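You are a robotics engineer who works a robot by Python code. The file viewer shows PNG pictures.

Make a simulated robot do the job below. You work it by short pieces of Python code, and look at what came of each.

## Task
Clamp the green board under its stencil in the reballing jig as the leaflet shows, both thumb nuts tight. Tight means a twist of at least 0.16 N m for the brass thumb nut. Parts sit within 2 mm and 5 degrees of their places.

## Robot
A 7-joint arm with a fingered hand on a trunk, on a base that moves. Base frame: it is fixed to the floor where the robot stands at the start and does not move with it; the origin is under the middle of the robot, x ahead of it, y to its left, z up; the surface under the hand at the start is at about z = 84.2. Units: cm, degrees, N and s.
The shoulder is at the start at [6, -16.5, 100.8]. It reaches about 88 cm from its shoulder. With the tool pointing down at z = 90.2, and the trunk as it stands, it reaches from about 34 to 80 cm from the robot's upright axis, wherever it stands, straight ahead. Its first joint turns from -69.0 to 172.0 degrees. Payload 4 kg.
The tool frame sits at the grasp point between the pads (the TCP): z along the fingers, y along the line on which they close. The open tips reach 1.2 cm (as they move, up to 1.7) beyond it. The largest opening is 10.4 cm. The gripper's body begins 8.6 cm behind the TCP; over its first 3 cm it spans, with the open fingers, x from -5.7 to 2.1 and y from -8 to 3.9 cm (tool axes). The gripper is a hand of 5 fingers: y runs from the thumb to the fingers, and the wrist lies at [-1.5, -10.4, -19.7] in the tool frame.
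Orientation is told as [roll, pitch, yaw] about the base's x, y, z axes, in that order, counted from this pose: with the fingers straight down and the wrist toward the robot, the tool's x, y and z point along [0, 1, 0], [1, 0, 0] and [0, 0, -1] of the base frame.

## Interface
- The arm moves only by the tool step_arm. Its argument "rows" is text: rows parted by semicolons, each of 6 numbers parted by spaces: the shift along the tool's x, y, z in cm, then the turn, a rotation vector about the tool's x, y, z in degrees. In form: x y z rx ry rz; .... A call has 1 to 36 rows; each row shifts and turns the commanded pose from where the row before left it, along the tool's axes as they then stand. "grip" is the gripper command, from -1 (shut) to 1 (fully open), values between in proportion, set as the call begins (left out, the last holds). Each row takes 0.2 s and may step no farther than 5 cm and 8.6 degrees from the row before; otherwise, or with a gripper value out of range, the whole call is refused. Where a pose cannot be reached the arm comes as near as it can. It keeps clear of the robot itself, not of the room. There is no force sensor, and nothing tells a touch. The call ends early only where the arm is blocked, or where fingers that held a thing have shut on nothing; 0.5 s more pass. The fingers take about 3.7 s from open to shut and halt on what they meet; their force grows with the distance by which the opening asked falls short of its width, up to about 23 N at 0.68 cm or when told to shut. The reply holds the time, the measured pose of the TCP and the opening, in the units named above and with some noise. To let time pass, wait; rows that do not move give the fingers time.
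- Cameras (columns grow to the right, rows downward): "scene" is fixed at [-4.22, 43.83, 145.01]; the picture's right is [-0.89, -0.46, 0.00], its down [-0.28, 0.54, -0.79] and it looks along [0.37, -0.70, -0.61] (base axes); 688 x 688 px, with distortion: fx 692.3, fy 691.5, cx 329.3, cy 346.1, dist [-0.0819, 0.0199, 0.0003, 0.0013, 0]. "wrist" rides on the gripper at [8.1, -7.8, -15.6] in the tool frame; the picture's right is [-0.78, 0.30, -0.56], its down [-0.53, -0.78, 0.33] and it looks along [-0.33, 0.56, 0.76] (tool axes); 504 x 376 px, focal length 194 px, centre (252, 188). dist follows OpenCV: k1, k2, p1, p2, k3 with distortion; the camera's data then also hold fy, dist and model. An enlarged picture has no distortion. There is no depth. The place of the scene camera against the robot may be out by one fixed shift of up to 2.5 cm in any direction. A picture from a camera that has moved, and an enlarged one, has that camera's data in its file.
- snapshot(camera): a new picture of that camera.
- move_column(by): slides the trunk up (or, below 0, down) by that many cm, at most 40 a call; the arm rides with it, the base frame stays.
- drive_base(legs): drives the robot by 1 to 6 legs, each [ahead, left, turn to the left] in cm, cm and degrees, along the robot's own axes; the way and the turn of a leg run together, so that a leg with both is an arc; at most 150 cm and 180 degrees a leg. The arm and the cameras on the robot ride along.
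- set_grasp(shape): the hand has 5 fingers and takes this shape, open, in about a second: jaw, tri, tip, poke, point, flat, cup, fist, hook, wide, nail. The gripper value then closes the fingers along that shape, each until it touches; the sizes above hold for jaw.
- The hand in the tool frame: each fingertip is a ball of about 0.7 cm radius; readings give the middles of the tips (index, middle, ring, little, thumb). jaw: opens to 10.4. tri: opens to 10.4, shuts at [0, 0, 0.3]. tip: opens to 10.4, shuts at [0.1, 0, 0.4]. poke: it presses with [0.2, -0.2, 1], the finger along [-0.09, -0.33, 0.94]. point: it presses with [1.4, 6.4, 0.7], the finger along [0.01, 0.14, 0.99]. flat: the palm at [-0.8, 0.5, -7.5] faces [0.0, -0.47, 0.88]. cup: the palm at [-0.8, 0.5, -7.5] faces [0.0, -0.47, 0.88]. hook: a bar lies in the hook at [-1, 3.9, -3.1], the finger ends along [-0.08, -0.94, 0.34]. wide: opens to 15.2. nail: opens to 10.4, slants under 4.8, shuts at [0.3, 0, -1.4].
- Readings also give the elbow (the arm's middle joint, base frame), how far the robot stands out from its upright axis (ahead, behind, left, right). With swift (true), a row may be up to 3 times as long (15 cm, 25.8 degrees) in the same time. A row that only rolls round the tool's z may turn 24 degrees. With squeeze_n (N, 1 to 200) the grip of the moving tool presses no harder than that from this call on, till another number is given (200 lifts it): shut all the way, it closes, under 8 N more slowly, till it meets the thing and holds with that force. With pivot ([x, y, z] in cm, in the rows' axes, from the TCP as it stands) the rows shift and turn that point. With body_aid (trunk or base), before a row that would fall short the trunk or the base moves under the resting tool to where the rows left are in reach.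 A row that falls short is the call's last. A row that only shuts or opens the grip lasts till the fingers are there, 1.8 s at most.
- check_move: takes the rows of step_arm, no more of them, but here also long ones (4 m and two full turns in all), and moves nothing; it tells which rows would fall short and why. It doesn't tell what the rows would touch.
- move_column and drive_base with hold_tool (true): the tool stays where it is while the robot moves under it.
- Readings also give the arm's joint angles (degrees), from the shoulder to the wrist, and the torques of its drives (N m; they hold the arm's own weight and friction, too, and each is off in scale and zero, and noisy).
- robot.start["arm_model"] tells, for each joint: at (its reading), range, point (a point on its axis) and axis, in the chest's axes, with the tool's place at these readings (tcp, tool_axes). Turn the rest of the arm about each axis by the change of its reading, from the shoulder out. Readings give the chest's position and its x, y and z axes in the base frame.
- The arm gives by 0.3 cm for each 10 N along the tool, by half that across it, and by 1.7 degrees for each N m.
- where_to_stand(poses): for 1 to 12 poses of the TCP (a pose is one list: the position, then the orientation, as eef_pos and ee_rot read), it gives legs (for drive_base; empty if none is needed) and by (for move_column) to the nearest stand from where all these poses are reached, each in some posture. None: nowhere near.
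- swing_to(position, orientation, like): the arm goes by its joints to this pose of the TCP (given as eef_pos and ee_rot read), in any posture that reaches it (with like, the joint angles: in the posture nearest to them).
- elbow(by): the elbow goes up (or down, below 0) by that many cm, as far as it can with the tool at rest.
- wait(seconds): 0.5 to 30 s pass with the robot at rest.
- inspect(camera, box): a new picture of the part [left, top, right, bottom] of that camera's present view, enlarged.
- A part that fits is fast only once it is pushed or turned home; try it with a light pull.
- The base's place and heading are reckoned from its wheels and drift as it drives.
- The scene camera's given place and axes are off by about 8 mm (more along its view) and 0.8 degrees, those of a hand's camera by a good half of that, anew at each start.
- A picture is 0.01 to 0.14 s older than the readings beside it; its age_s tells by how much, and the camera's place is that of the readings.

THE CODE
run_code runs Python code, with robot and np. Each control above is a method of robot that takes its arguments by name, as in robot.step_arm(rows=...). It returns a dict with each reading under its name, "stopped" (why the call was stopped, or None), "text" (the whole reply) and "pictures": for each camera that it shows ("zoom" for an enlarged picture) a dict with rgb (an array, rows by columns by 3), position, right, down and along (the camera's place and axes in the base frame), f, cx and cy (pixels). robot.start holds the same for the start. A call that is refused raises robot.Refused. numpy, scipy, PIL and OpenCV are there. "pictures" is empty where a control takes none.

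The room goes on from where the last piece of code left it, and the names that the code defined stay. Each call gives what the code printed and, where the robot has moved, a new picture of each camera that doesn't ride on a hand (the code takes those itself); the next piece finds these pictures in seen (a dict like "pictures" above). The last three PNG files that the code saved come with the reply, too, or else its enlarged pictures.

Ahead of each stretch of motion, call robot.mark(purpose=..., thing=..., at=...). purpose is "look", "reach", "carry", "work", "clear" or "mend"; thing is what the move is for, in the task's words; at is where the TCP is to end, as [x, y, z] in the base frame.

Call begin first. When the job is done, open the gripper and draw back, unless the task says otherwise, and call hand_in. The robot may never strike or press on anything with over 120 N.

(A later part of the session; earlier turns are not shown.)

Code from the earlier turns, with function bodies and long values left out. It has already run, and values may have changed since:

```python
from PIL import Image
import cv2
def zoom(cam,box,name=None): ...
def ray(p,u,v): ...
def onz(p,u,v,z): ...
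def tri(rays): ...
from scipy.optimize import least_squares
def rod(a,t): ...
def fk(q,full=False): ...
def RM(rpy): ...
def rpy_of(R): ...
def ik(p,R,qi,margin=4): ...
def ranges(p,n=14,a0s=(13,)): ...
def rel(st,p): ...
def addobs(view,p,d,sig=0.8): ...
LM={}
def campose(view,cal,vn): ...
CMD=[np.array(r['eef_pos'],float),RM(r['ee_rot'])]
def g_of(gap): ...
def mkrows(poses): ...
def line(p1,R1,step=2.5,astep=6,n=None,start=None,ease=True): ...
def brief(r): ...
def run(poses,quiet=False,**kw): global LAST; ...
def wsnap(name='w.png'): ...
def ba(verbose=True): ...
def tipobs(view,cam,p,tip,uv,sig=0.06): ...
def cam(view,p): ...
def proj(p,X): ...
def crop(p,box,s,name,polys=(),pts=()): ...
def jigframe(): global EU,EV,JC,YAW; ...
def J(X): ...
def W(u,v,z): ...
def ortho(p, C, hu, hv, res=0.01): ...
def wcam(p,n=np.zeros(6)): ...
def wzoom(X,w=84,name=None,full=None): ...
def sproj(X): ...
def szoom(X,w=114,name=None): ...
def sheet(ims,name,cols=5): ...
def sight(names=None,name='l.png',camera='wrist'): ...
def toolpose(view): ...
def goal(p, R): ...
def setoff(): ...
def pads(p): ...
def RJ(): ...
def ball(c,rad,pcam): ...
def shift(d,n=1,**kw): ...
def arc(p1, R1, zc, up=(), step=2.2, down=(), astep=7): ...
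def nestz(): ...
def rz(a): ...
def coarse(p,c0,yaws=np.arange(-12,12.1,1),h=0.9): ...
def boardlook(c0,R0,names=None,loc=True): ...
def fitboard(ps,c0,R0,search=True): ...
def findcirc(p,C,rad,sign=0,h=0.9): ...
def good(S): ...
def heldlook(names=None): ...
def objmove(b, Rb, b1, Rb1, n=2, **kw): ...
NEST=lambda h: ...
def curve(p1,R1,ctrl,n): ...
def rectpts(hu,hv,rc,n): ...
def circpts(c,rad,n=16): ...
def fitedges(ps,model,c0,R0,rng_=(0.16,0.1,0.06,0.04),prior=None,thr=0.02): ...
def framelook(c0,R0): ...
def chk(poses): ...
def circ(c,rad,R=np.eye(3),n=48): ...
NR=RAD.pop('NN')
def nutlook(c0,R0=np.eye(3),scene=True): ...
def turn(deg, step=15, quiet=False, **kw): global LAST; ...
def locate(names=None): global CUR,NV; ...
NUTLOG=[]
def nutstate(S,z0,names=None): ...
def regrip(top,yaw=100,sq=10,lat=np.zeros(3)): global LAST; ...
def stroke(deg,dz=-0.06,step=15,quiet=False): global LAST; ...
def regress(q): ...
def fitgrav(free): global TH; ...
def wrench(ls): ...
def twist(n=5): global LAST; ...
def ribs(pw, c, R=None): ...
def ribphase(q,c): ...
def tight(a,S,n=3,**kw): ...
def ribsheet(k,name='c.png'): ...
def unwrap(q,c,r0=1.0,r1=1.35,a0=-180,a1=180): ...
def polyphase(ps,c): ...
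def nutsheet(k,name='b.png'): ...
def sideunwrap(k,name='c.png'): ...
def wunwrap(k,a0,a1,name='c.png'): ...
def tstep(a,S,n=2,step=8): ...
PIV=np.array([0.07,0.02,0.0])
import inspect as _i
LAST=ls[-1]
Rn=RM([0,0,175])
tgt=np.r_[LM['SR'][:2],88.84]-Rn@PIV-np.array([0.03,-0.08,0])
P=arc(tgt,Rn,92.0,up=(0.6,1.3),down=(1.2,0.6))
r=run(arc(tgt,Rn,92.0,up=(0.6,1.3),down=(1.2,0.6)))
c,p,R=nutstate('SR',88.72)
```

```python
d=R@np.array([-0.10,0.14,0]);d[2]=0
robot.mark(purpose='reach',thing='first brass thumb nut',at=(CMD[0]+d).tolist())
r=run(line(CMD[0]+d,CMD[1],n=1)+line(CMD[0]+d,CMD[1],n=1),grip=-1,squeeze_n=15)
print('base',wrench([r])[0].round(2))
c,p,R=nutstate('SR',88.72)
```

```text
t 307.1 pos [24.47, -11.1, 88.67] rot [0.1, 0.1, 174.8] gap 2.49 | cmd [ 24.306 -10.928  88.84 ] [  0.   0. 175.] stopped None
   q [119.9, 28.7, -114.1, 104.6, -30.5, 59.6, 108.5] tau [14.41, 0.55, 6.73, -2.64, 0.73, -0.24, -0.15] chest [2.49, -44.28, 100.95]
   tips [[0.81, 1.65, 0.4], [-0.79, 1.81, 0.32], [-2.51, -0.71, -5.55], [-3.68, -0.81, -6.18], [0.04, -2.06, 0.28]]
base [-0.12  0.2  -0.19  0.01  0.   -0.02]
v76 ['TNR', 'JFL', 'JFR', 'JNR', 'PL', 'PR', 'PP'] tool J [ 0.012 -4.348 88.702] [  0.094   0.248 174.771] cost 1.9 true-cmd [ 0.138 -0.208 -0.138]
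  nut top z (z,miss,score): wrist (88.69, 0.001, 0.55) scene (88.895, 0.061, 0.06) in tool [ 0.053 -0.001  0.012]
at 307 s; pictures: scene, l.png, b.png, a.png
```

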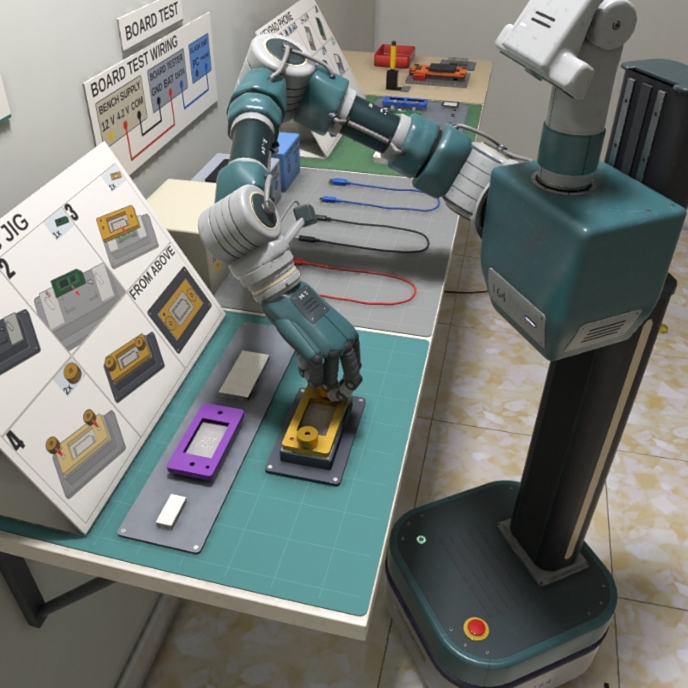

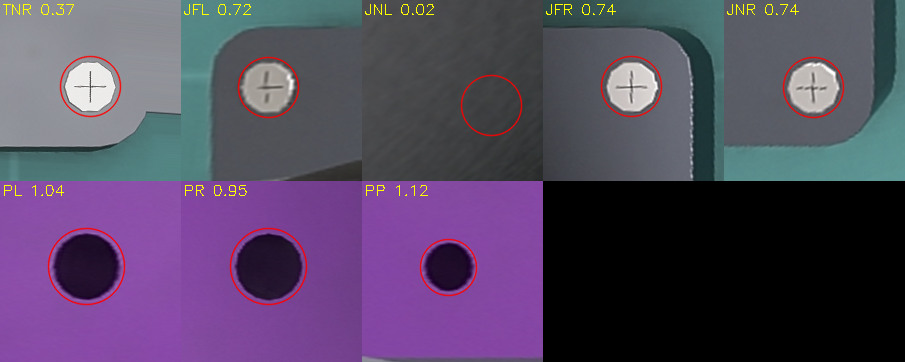

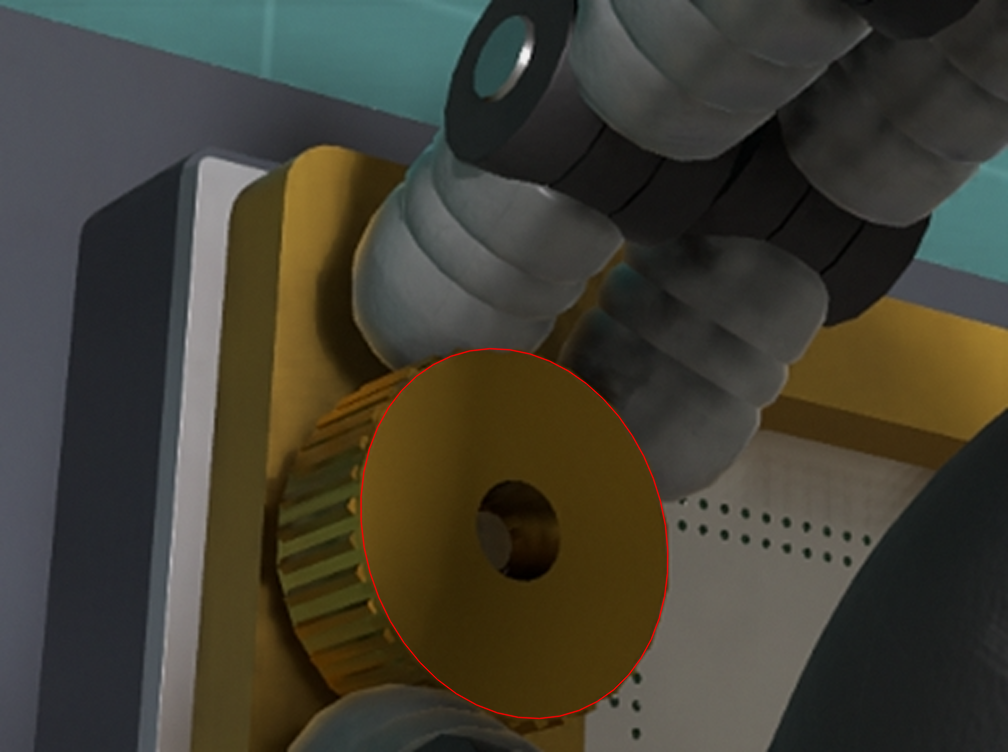

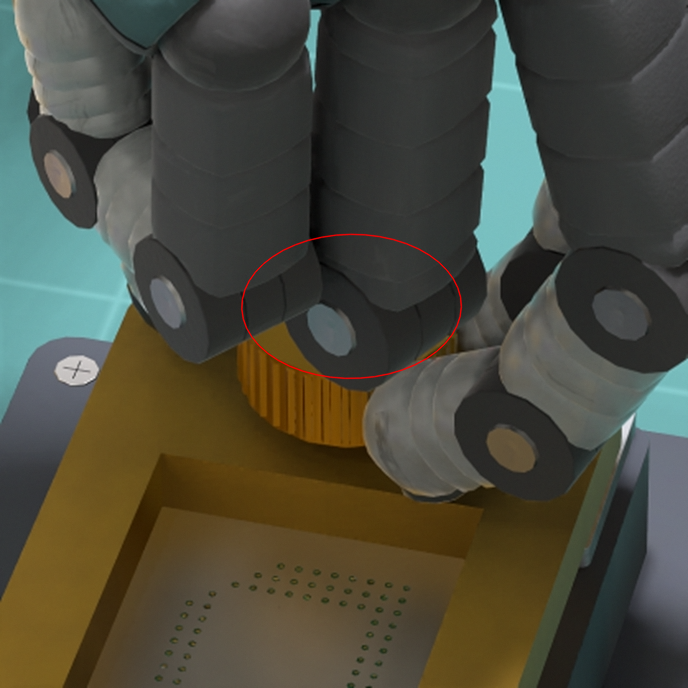

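```python
robot.mark(purpose='work',thing='first brass thumb nut',at=CMD[0].tolist())
r=shift([0,0,0],grip=-1,squeeze_n=15)
print('base',wrench([r])[0].round(2))
t=tstep(25,'SR',n=1)
for k in range(-3,0):
    c,p,R,pw,ps=NUTLOG[k];d=pw['position']-c;print(np.degrees(np.arctan2(d[1],d[0])))
wunwrap(3,-125,-15)
```

```text
t 308.1 pos [24.45, -11.13, 88.64] rot [0.1, 0.0, 174.7] gap 1.68 | cmd [ 24.306 -10.928  88.84 ] [  0.   0. 175.] stopped None
   q [119.9, 28.8, -114.1, 104.7, -30.5, 59.6, 108.5] tau [15.08, 0.12, 7.07, -3.41, 0.58, -0.41, -0.21] chest [2.48, -44.29, 100.95]
   tips [[0.83, 1.27, 0.41], [-0.77, 1.4, 0.29], [-2.48, -0.69, -6.14], [-3.6, -0.83, -6.64], [0.04, -1.64, 0.3]]
base [1.33 0.09 1.   0.   0.   0.01]
wrench [ 2.67  3.85  2.49  0.    0.01 -0.07] +- 0.043 [-0.06, -0.08] gap 1.42
v77 ['JFR', 'JNR', 'PR'] tool J [-0.051 -4.407 88.699] [  0.282   0.151 149.961] cost 1.3 true-cmd [ 0.064 -0.263 -0.141]
  nut top z (z,miss,score): wrist (88.693, 0.01, 0.85) scene (88.722, 0.01, 0.86) in tool [-0.039 -0.028 -0.023]
   twist about the nut -0.069 F tool [-4.7 -0.4 -2.5] tips [1.0, 1.11, 0.42] [-0.86, 1.37, 0.37] [-0.27, -1.69, 0.17]
-50.74865375484516
-51.04861783530246
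-75.99313264629068
at 310 s; pictures: scene, b.png, a.png, c.png
```

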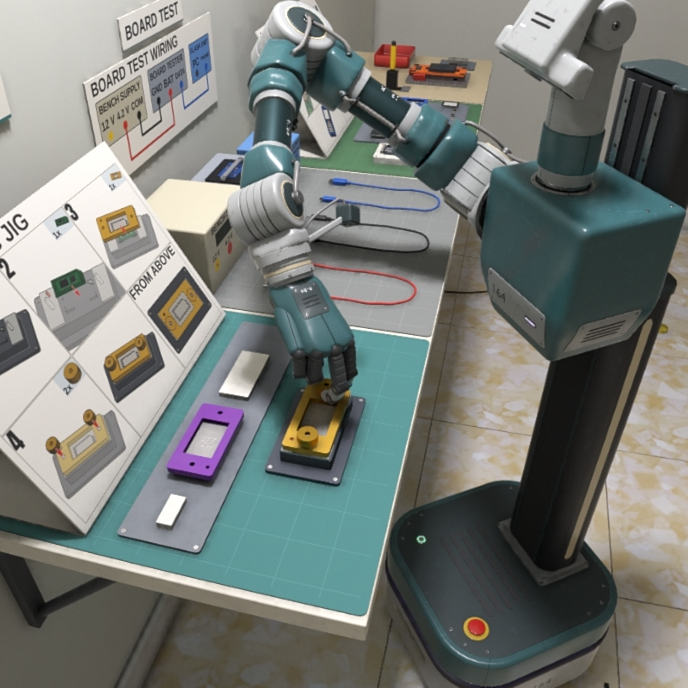

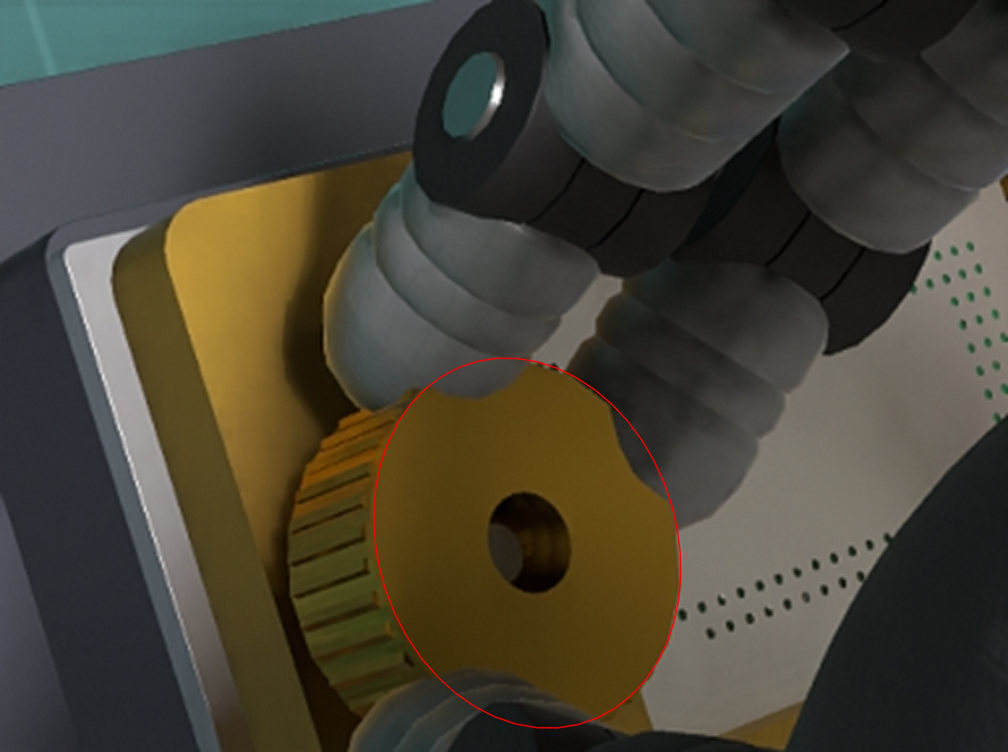

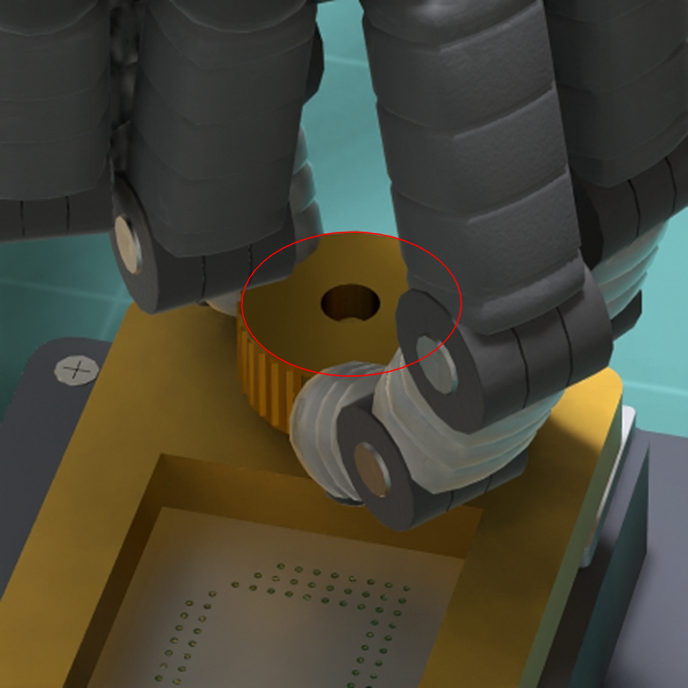

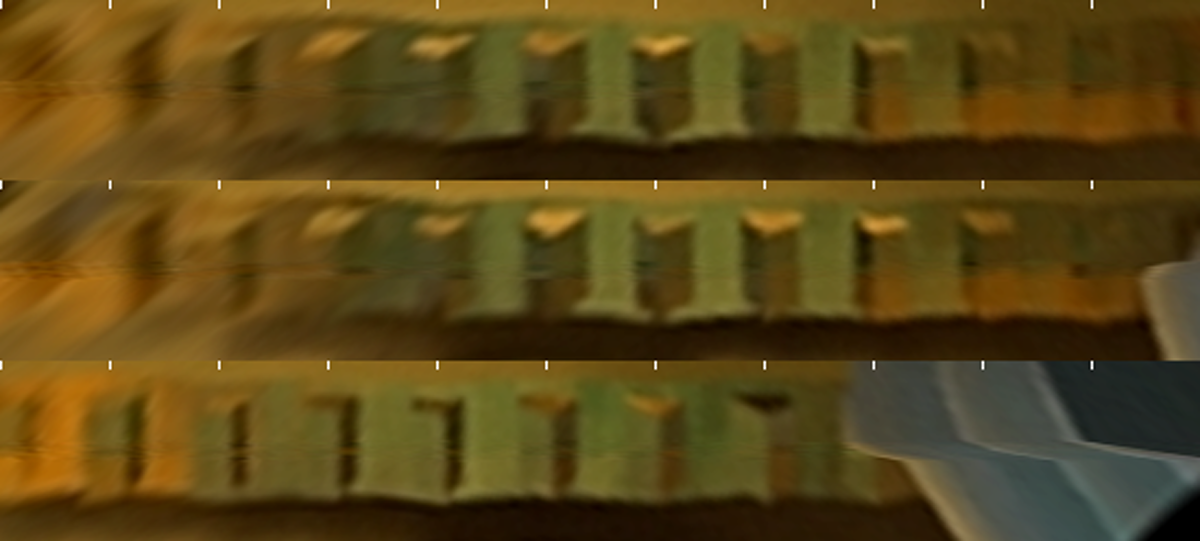

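```python
t=tstep(18,'SR',n=1,step=9)
wunwrap(3,-145,-35)
print(LAST['joint angles'])
```

```text
wrench [ 5.15  2.06  1.11 -0.   -0.   -0.3 ] +- 0.046 [-0.3, -0.29] gap 1.49
v78 ['JNL', 'JFR', 'JNR', 'PR'] tool J [-0.133 -4.502 88.687] [  0.034   0.393 132.308] cost 3.0 true-cmd [-0.005 -0.356 -0.153]
  nut top z (z,miss,score): wrist (88.695, 0.006, 0.84) scene (88.19, 0.309, 0.05) in tool [-0.163  0.03  -0.009]
   twist about the nut -0.294 F tool [-5.2 -2.  -1.1] tips [0.93, 1.08, 0.32] [-1.08, 1.34, 0.41] [-0.2, -1.59, 0.18]
[140.3, 27.9, -133.3, 121.1, -33.3, 26.0, 147.0]
at 311 s; pictures: scene, b.png, a.png, c.png
```

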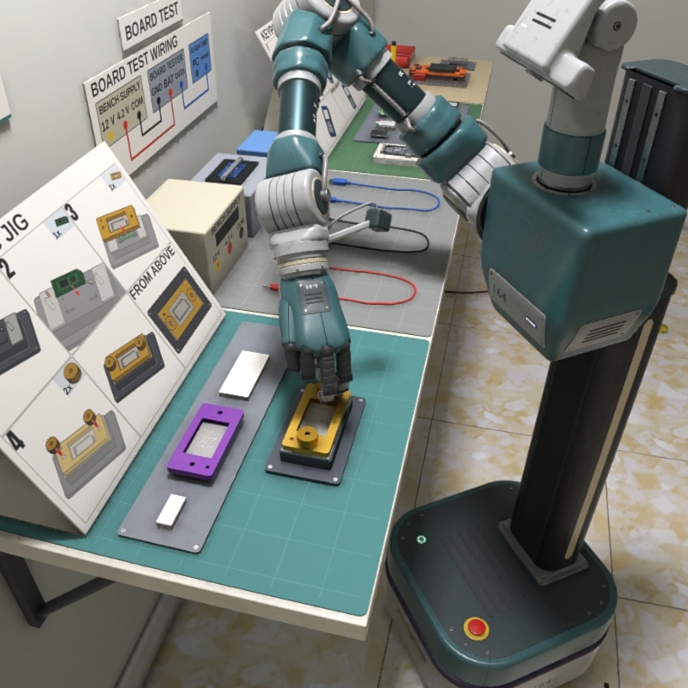

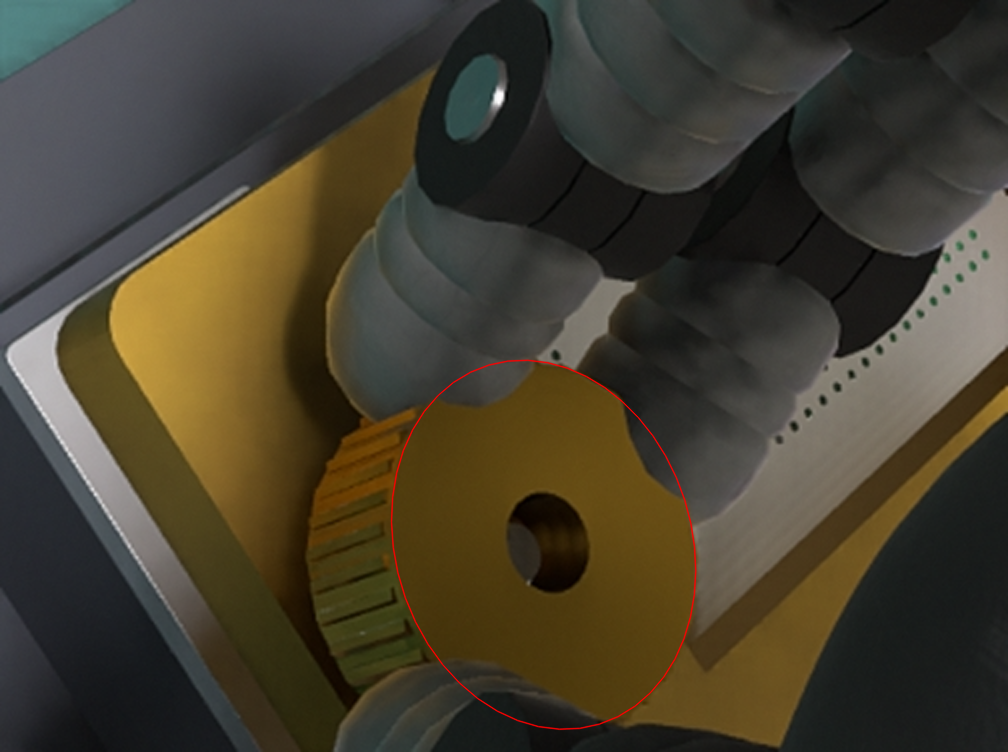

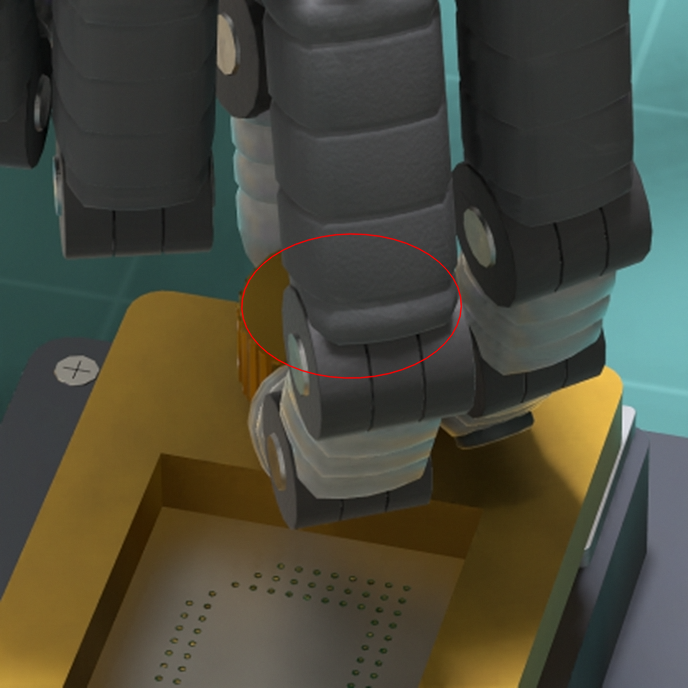

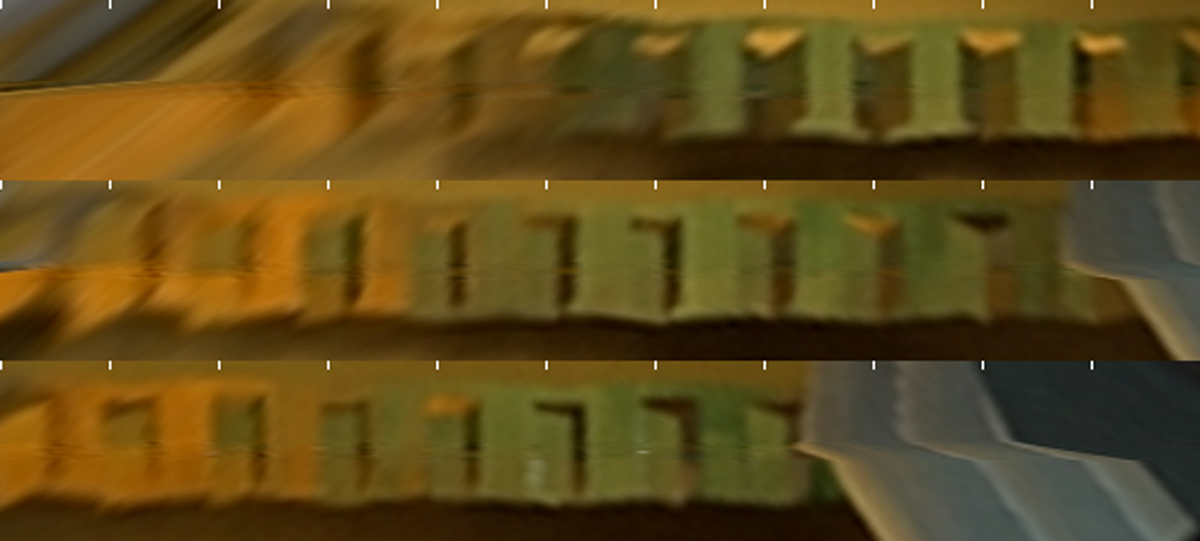

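```python
from scipy.ndimage import gaussian_filter,map_coordinates
def botedge(k):
    c,p_,R_,pw,ps=NUTLOG[k];c=np.r_[c[:2],88.70]
    X,s,_=findcirc(pw,c,*NR);c=X if np.linalg.norm(X-c)<.06 else c
    d=pw['position']-c;a0=np.degrees(np.arctan2(d[1],d[0]))
    an=np.arange(a0-55,a0+22,.25);h=np.linspace(.8,1.3,101)
    X=c+1.205*np.c_[np.cos(np.radians(an)),np.sin(np.radians(an)),0*an][None]-h[:,None,None]*np.array([0,0,1.])
    uv=proj(pw,X.reshape(-1,3)).reshape(len(h),-1,2).astype(np.float32)-.5
    im=cv2.remap(pw['rgb'],uv[...,0],uv[...,1],cv2.INTER_CUBIC).astype(float)
    g=gaussian_filter(np.log(im[...,:2].sum(2)+20),(2,2),order=(1,0));e=h[g.argmin(0)]
    return an,e,im
ims=[]
for k in range(-9,0):
    an,e,im=botedge(k);t=np.radians(an);x=(an-an.mean())/40
    A=np.c_[np.cos(18*t),np.sin(18*t),np.cos(36*t),np.sin(36*t),x**0,x,x*x,x**3]
    s=least_squares(lambda b:A@b-e,np.r_[0,0,0,0,1,0,0,0.],loss='soft_l1',f_scale=.01).x
    print(k,round(rpy_of(NUTLOG[k][2])[2],1),'18:',round(np.hypot(*s[:2]),4),round(np.degrees(np.arctan2(s[1],s[0]))/18%20,1),'36:',round(np.hypot(*s[2:4]),4),round(np.degrees(np.arctan2(s[3],s[2]))/36%10,1))
    can=np.zeros((101,720,3));i0=int(round((an[0]+180)*4));can[:,i0:i0+len(an)]=im;can[:3,::40]=255;ims.append(can)
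Image.fromarray(cv2.resize(np.clip(np.vstack(ims)*1.7,0,255).astype(np.uint8),None,fx=1.7,fy=1.1)).save('c.png')
```

```text
-9 150.5 18: 0.0108 18.0 36: 0.0066 6.9
-8 135.9 18: 0.0084 16.9 36: 0.0085 6.4
-7 121.0 18: 0.0092 8.8 36: 0.0072 8.9
-6 105.5 18: 0.0078 8.4 36: 0.0083 7.3
-5 105.3 18: 0.0064 7.1 36: 0.0101 7.9
-4 174.8 18: 0.0116 15.7 36: 0.0083 5.1
-3 174.8 18: 0.0086 15.6 36: 0.008 6.1
-2 150.0 18: 0.0096 16.2 36: 0.009 5.0
-1 132.3 18: 0.0088 6.5 36: 0.0073 6.3
at 311 s; pictures: c.png
```

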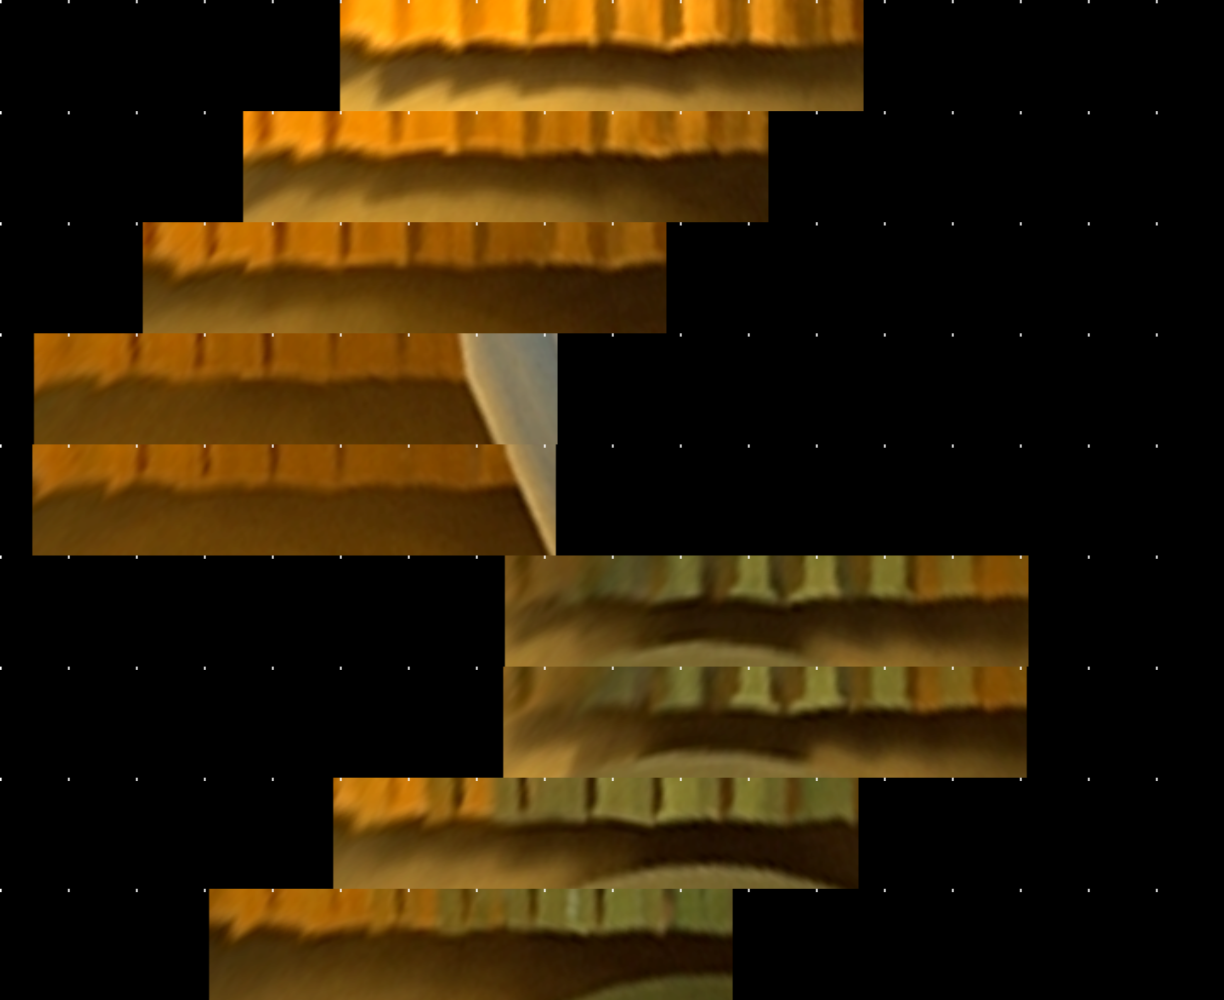

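```python
def turnshift(a,d,n=2):
    P=[];c0=CMD[0]+CMD[1]@PIV
    for i in range(1,n+1):
        Rn=CMD[1]@rz(a*i/n);P.append((c0+CMD[1]@np.array(d)*i/n-Rn@PIV,Rn))
    return run(P)
r=turnshift(13,[-0.17,0,-0.04])
w=twist(2);c,p,R=nutstate('SR',88.72);print('F tool',R.T@w[:3],LAST['fingertips'])
def phase(k):
    an,e,im=botedge(k);t=np.radians(an);x=(an-an.mean())/40
    A=np.c_[np.cos(18*t),np.sin(18*t),np.cos(36*t),np.sin(36*t),x**0,x,x*x,x**3]
    s=least_squares(lambda b:A@b-e,np.r_[0,0,0,0,1,0,0,0.],loss='soft_l1',f_scale=.01).x
    print(k,round(rpy_of(NUTLOG[k][2])[2],1),'18:',round(np.hypot(*s[:2]),4),round(np.degrees(np.arctan2(s[1],s[0]))/18%20,1),'36:',round(np.hypot(*s[2:4]),4),round(np.degrees(np.arctan2(s[3],s[2]))/36%10,1))
phase(-2);phase(-1);wunwrap(3,-160,-50)
```

```text
t 312.1 pos [24.06, -11.29, 88.72] rot [0.4, 0.1, 119.5] gap 1.48 | cmd [ 24.477 -10.865  88.88 ] [  0.   0. 119.] stopped None
   q [148.3, 22.0, -140.5, 125.0, -31.0, 15.9, 158.7] tau [13.73, 1.77, 2.01, -10.51, -0.84, -2.03, -0.42] chest [2.42, -44.55, 100.85]
   tips [[0.96, 0.88, 0.39], [-0.97, 1.41, 0.31], [-2.49, -0.48, -6.55], [-3.72, -0.49, -7.04], [0.78, -1.15, 0.22]]
wrench [12.2  -7.07  2.22 -0.   -0.01 -0.15] +- 0.044 [-0.19, -0.18, -0.08] gap 0.89
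v79 ['JFL', 'JNL', 'JFR', 'JNR', 'PR'] tool J [-0.429 -4.296 88.711] [  0.404   0.268 119.095] cost 61.5 true-cmd [-0.474 -0.325 -0.169]
  nut top z (z,miss,score): wrist (89.371, 0.066, 0.04) scene (88.238, 0.094, 0.07) in tool [-0.378 -0.213 -0.661]
F tool [ -7.207 -12.119  -2.219] [[0.89, 0.7, 0.27], [-0.83, 1.31, 0.41], [-2.49, -0.48, -6.55], [-3.72, -0.49, -7.04], [1.05, -0.63, 0.01]]
-2 132.3 18: 0.0088 6.5 36: 0.0073 6.3
-1 119.1 18: 0.0896 2.9 36: 0.0336 5.9
at 313 s; pictures: scene, b.png, a.png, c.png
```

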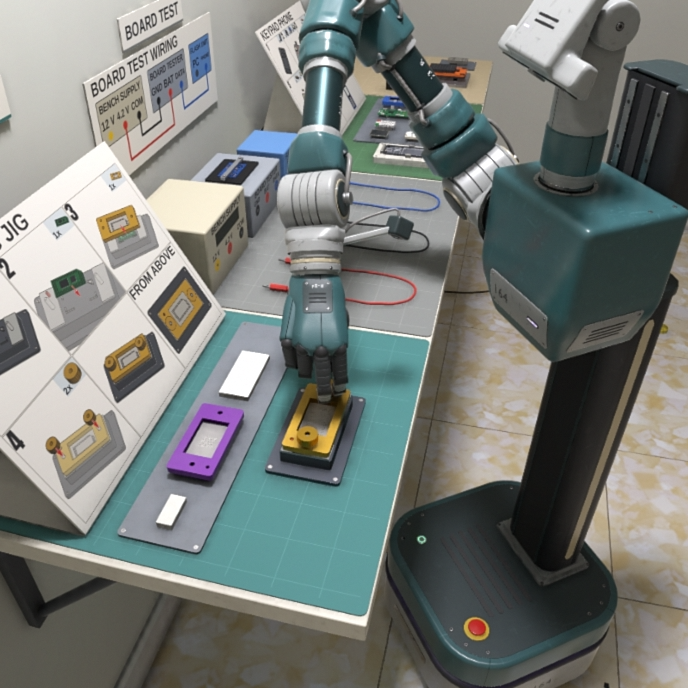

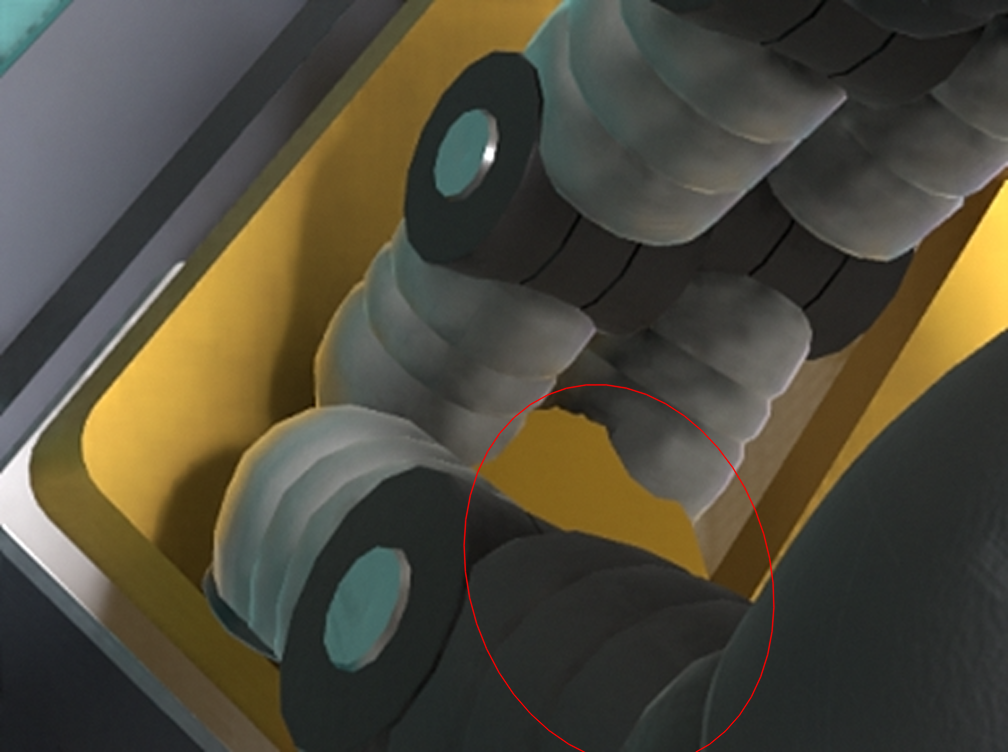

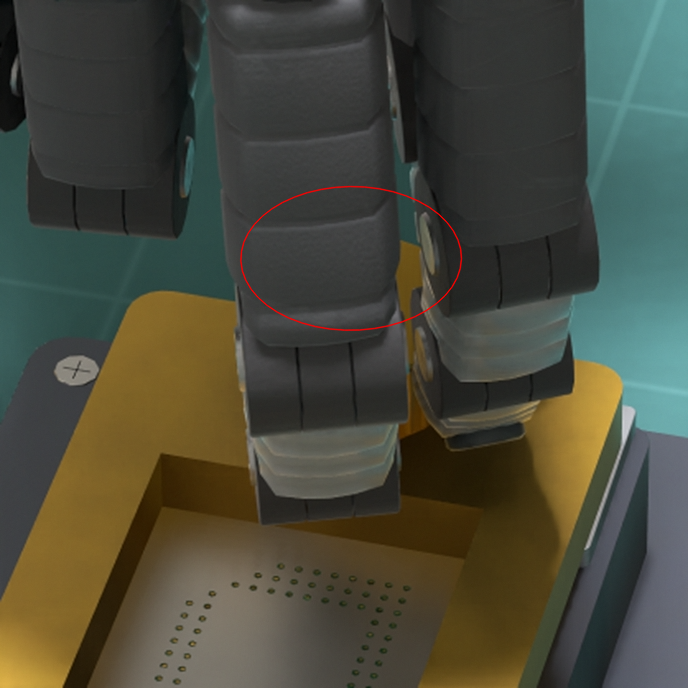

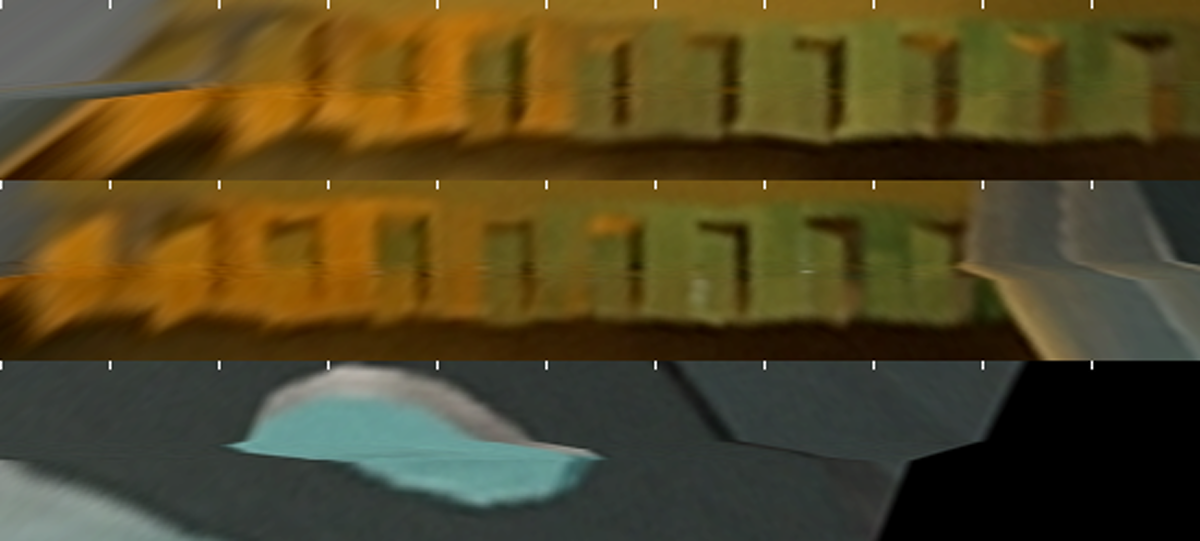

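```python
robot.mark(purpose='clear',thing='first brass thumb nut',at=CMD[0].tolist())
r=shift([0,0,0],grip=g_of(3.9),squeeze_n=200)
print('base',wrench([r])[0].round(2))
c,p,R=nutstate('SR',88.72)
phase(-3);phase(-1);wunwrap(4,-160,-50)
```

```text
t 314.2 pos [24.6, -10.99, 88.85] rot [0.1, 0.1, 118.9] gap 3.99 | cmd [ 24.477 -10.865  88.88 ] [  0.   0. 119.] stopped None
   q [148.7, 21.6, -140.9, 124.9, -30.9, 15.5, 159.0] tau [10.52, 0.18, 4.0, -4.72, 0.15, -0.59, -0.2] chest [2.51, -44.33, 100.91]
   tips [[0.92, 2.69, 0.3], [-0.85, 2.64, 0.45], [-2.51, -0.71, -5.72], [-3.74, -0.82, -6.25], [0.06, -2.8, 0.31]]
base [ 0.25 -0.57 -0.23 -0.    0.01  0.01]
v80 ['JNL', 'JFR', 'JNR'] tool J [ 0.18  -4.239 88.747] [  0.095   0.306 118.931] cost 2.1 true-cmd [ 0.103 -0.124 -0.133]
  nut top z (z,miss,score): wrist (88.708, 0.005, 0.71) scene (88.743, 0.024, 0.25) in tool [ 0.219 -0.106  0.04 ]
-3 132.3 18: 0.0088 6.5 36: 0.0073 6.3
-1 118.9 18: 0.009 0.6 36: 0.0074 0.1
at 314 s; pictures: scene, b.png, a.png, c.png
```

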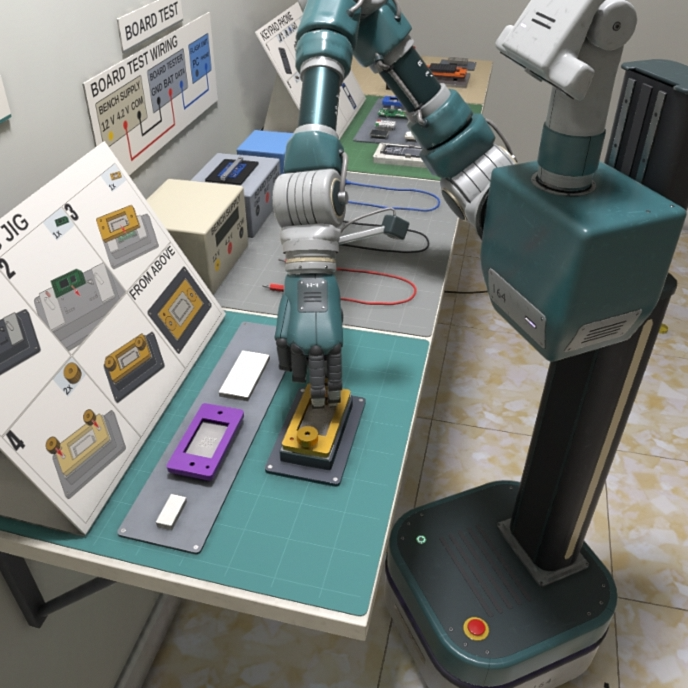

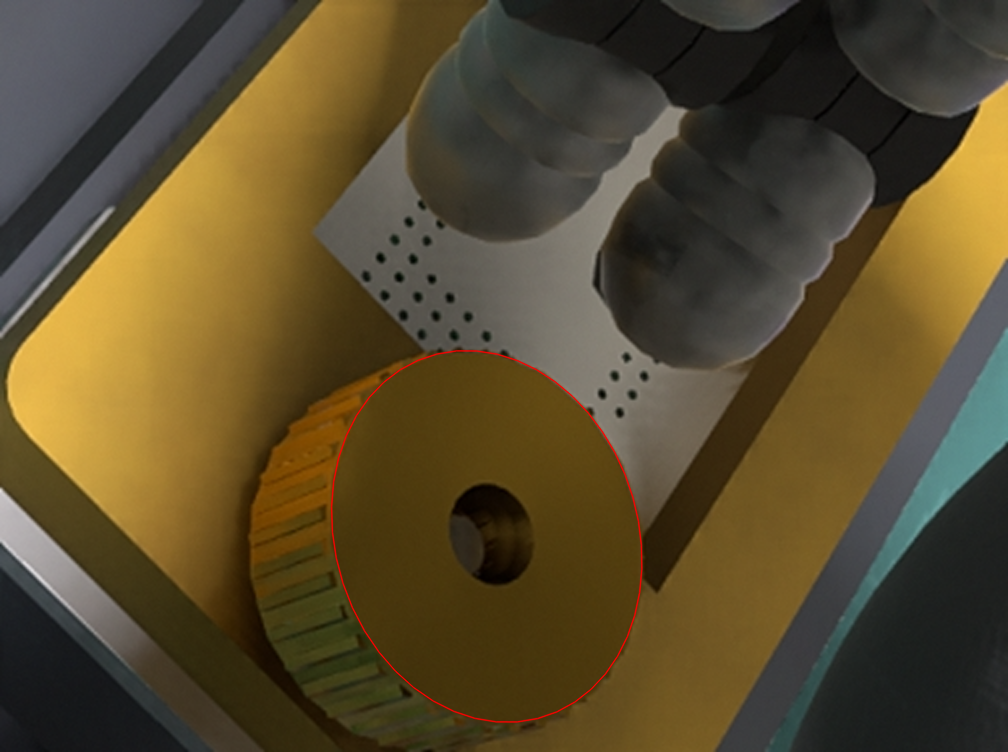

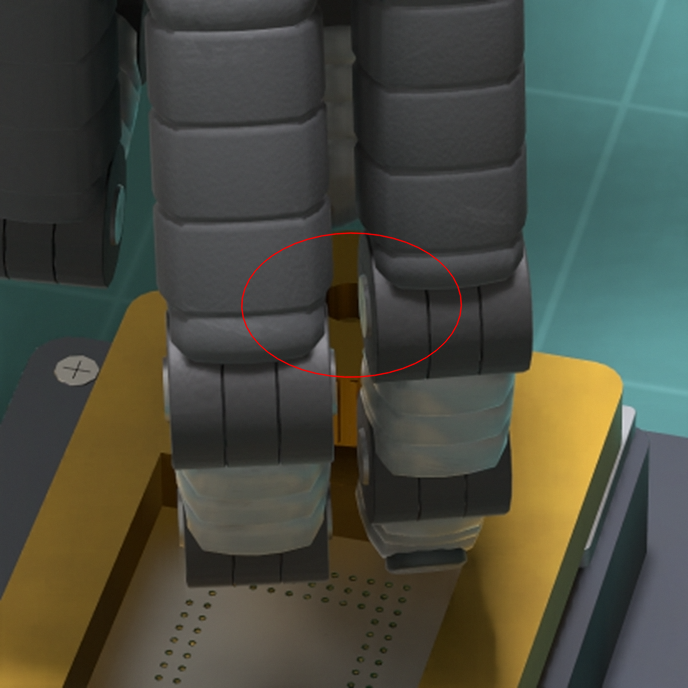

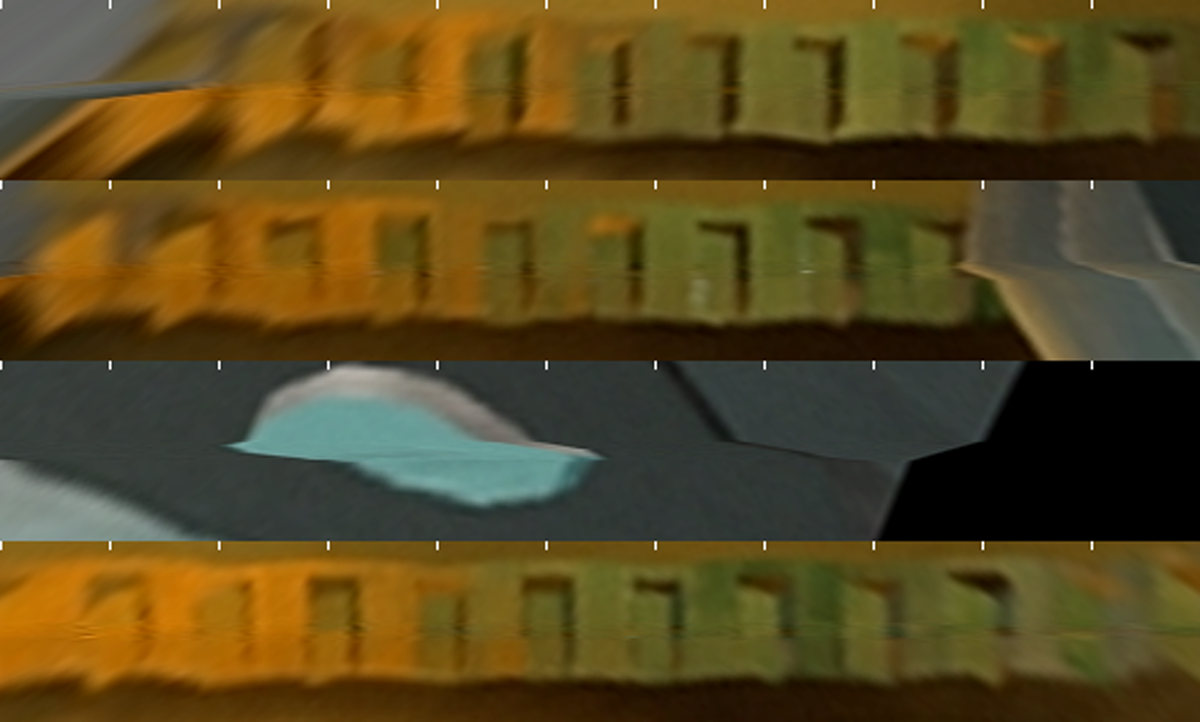

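```python
def topview(k,z=88.70,w=1.4,n=400):
    c,p_,R_,pw,ps=NUTLOG[k];c=np.r_[c[:2],88.70]
    X,s,_=findcirc(pw,c,*NR);c=X if np.linalg.norm(X-c)<.06 else c
    g=np.linspace(-w,w,n);X=c+np.stack([*np.meshgrid(g,-g),np.full((n,n),z-88.70)],-1)
    uv=proj(pw,X.reshape(-1,3)).reshape(n,n,2).astype(np.float32)-.5
    return cv2.remap(pw['rgb'],uv[...,0],uv[...,1],cv2.INTER_CUBIC).astype(float)
a=[];b=[];cc=[]
for k in (-6,-4,-3,-1):
    im=topview(k);l=np.log(im.sum(2)+10);h=gaussian_filter(l,2.5)-gaussian_filter(l,14)
    a.append(np.clip(im*1.8,0,255));b.append(np.repeat(np.clip(128+h*5000,0,255)[...,None],3,2));cc.append(np.clip(topview(k,w=.45)*2.5,0,255))
Image.fromarray(np.vstack([np.hstack(a),np.hstack(b),np.hstack(cc)]).astype(np.uint8)).save('c.png')
```

```text
at 314 s; pictures: c.png
```

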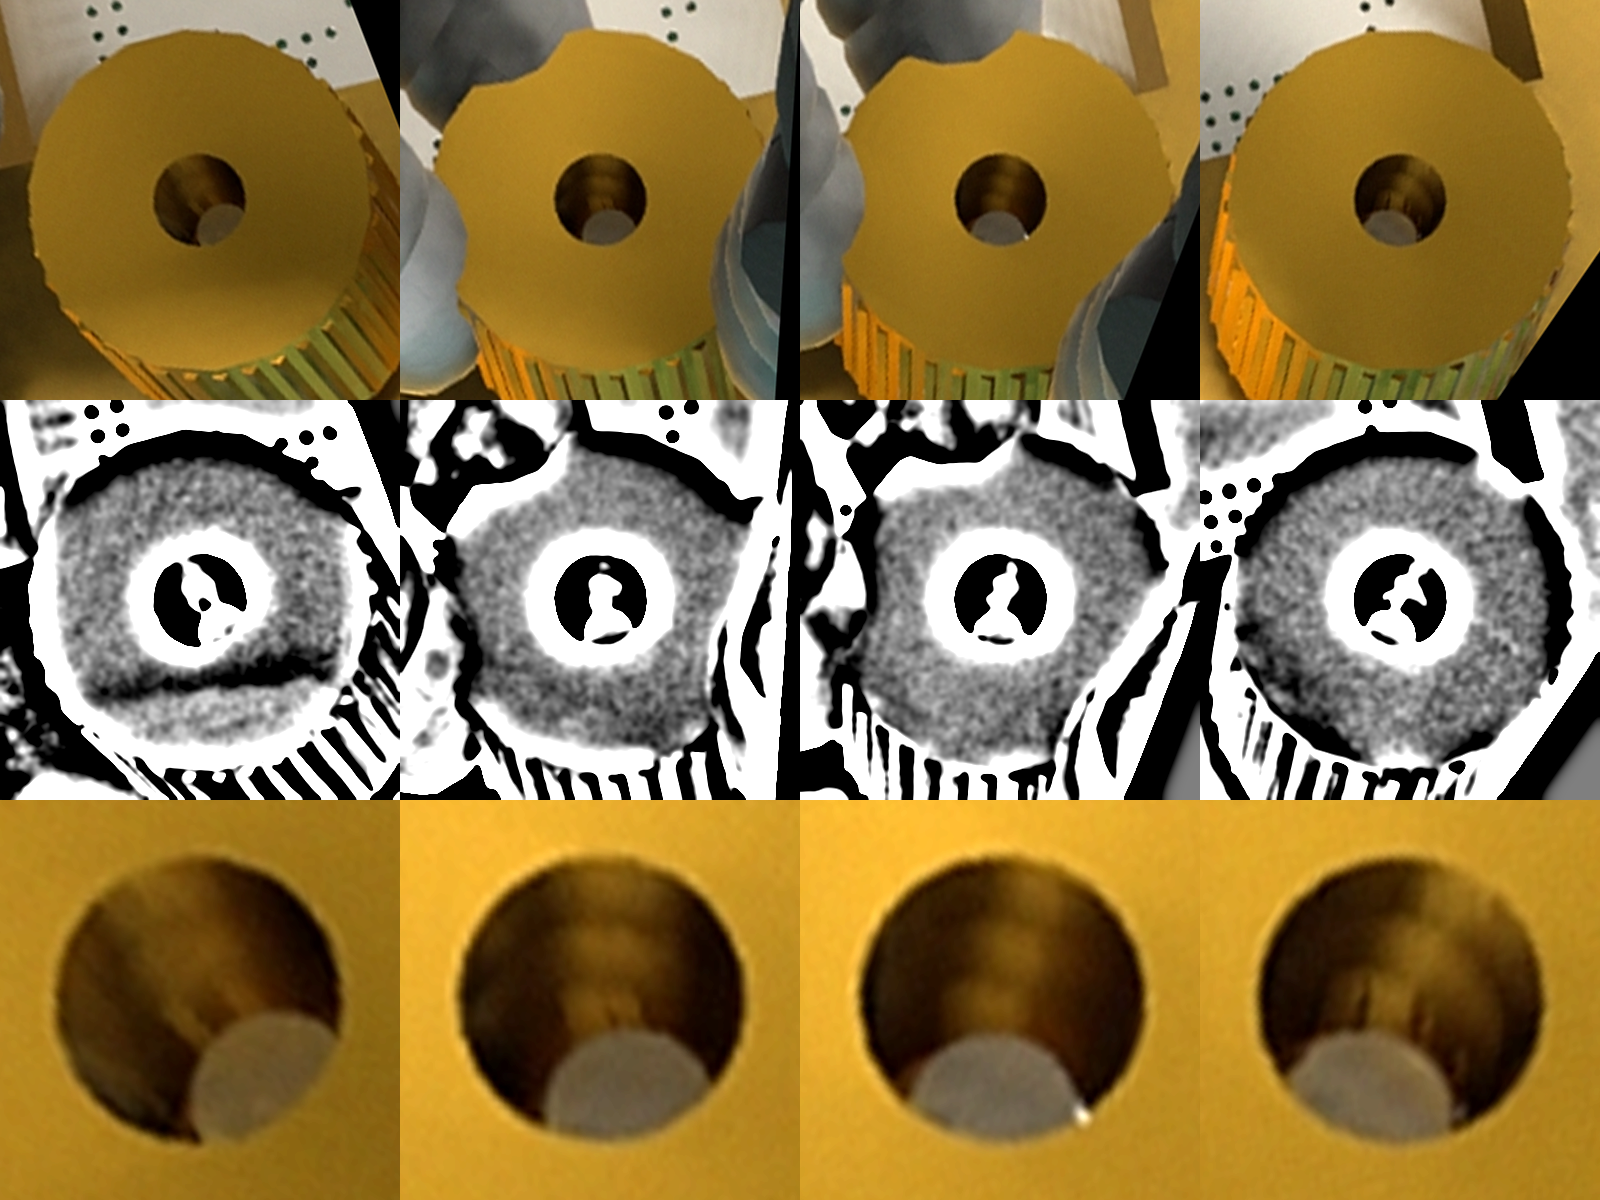

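```python
Rn=RM([0,0,155]);off=np.array([0.12,-0.175,-0.135])
tgt=np.r_[LM['SR'][:2],88.73]-Rn@np.array([0.10,0.02,0])-off
robot.mark(purpose='mend',thing='first brass thumb nut',at=tgt.tolist())
r=run(line(tgt,Rn,n=6))
print('base',wrench([r])[0].round(2))
c,p,R=nutstate('SR',88.72);phase(-1)
```

```text
t 315.9 pos [24.56, -10.99, 89.02] rot [-0.1, 0.0, 154.9] gap 4.04 | cmd [ 24.38  -10.931  88.865] [  0.   0. 155.] stopped None
   q [127.8, 31.1, -121.4, 112.2, -31.4, 44.4, 124.9] tau [12.88, -0.35, 6.7, -3.12, 0.6, -0.41, -0.21] chest [2.53, -44.31, 100.91]
   tips [[0.92, 2.69, 0.3], [-0.85, 2.64, 0.45], [-2.51, -0.71, -5.72], [-3.74, -0.82, -6.25], [0.06, -2.8, 0.31]]
base [-0.34  0.59 -0.05  0.    0.01  0.08]
v81 ['JNL', 'JFR', 'JNR', 'PR'] tool J [ 0.046 -4.281 88.872] [  0.023   0.182 154.936] cost 4.2 true-cmd [ 0.08  -0.131  0.007]
  nut top z (z,miss,score): wrist (88.705, 0.009, 0.69) scene (88.737, 0.005, 0.17) in tool [ 0.122 -0.034  0.167]
-1 154.9 18: 0.0084 0.6 36: 0.0078 0.3
at 316 s; pictures: scene, l.png, b.png, a.png
```

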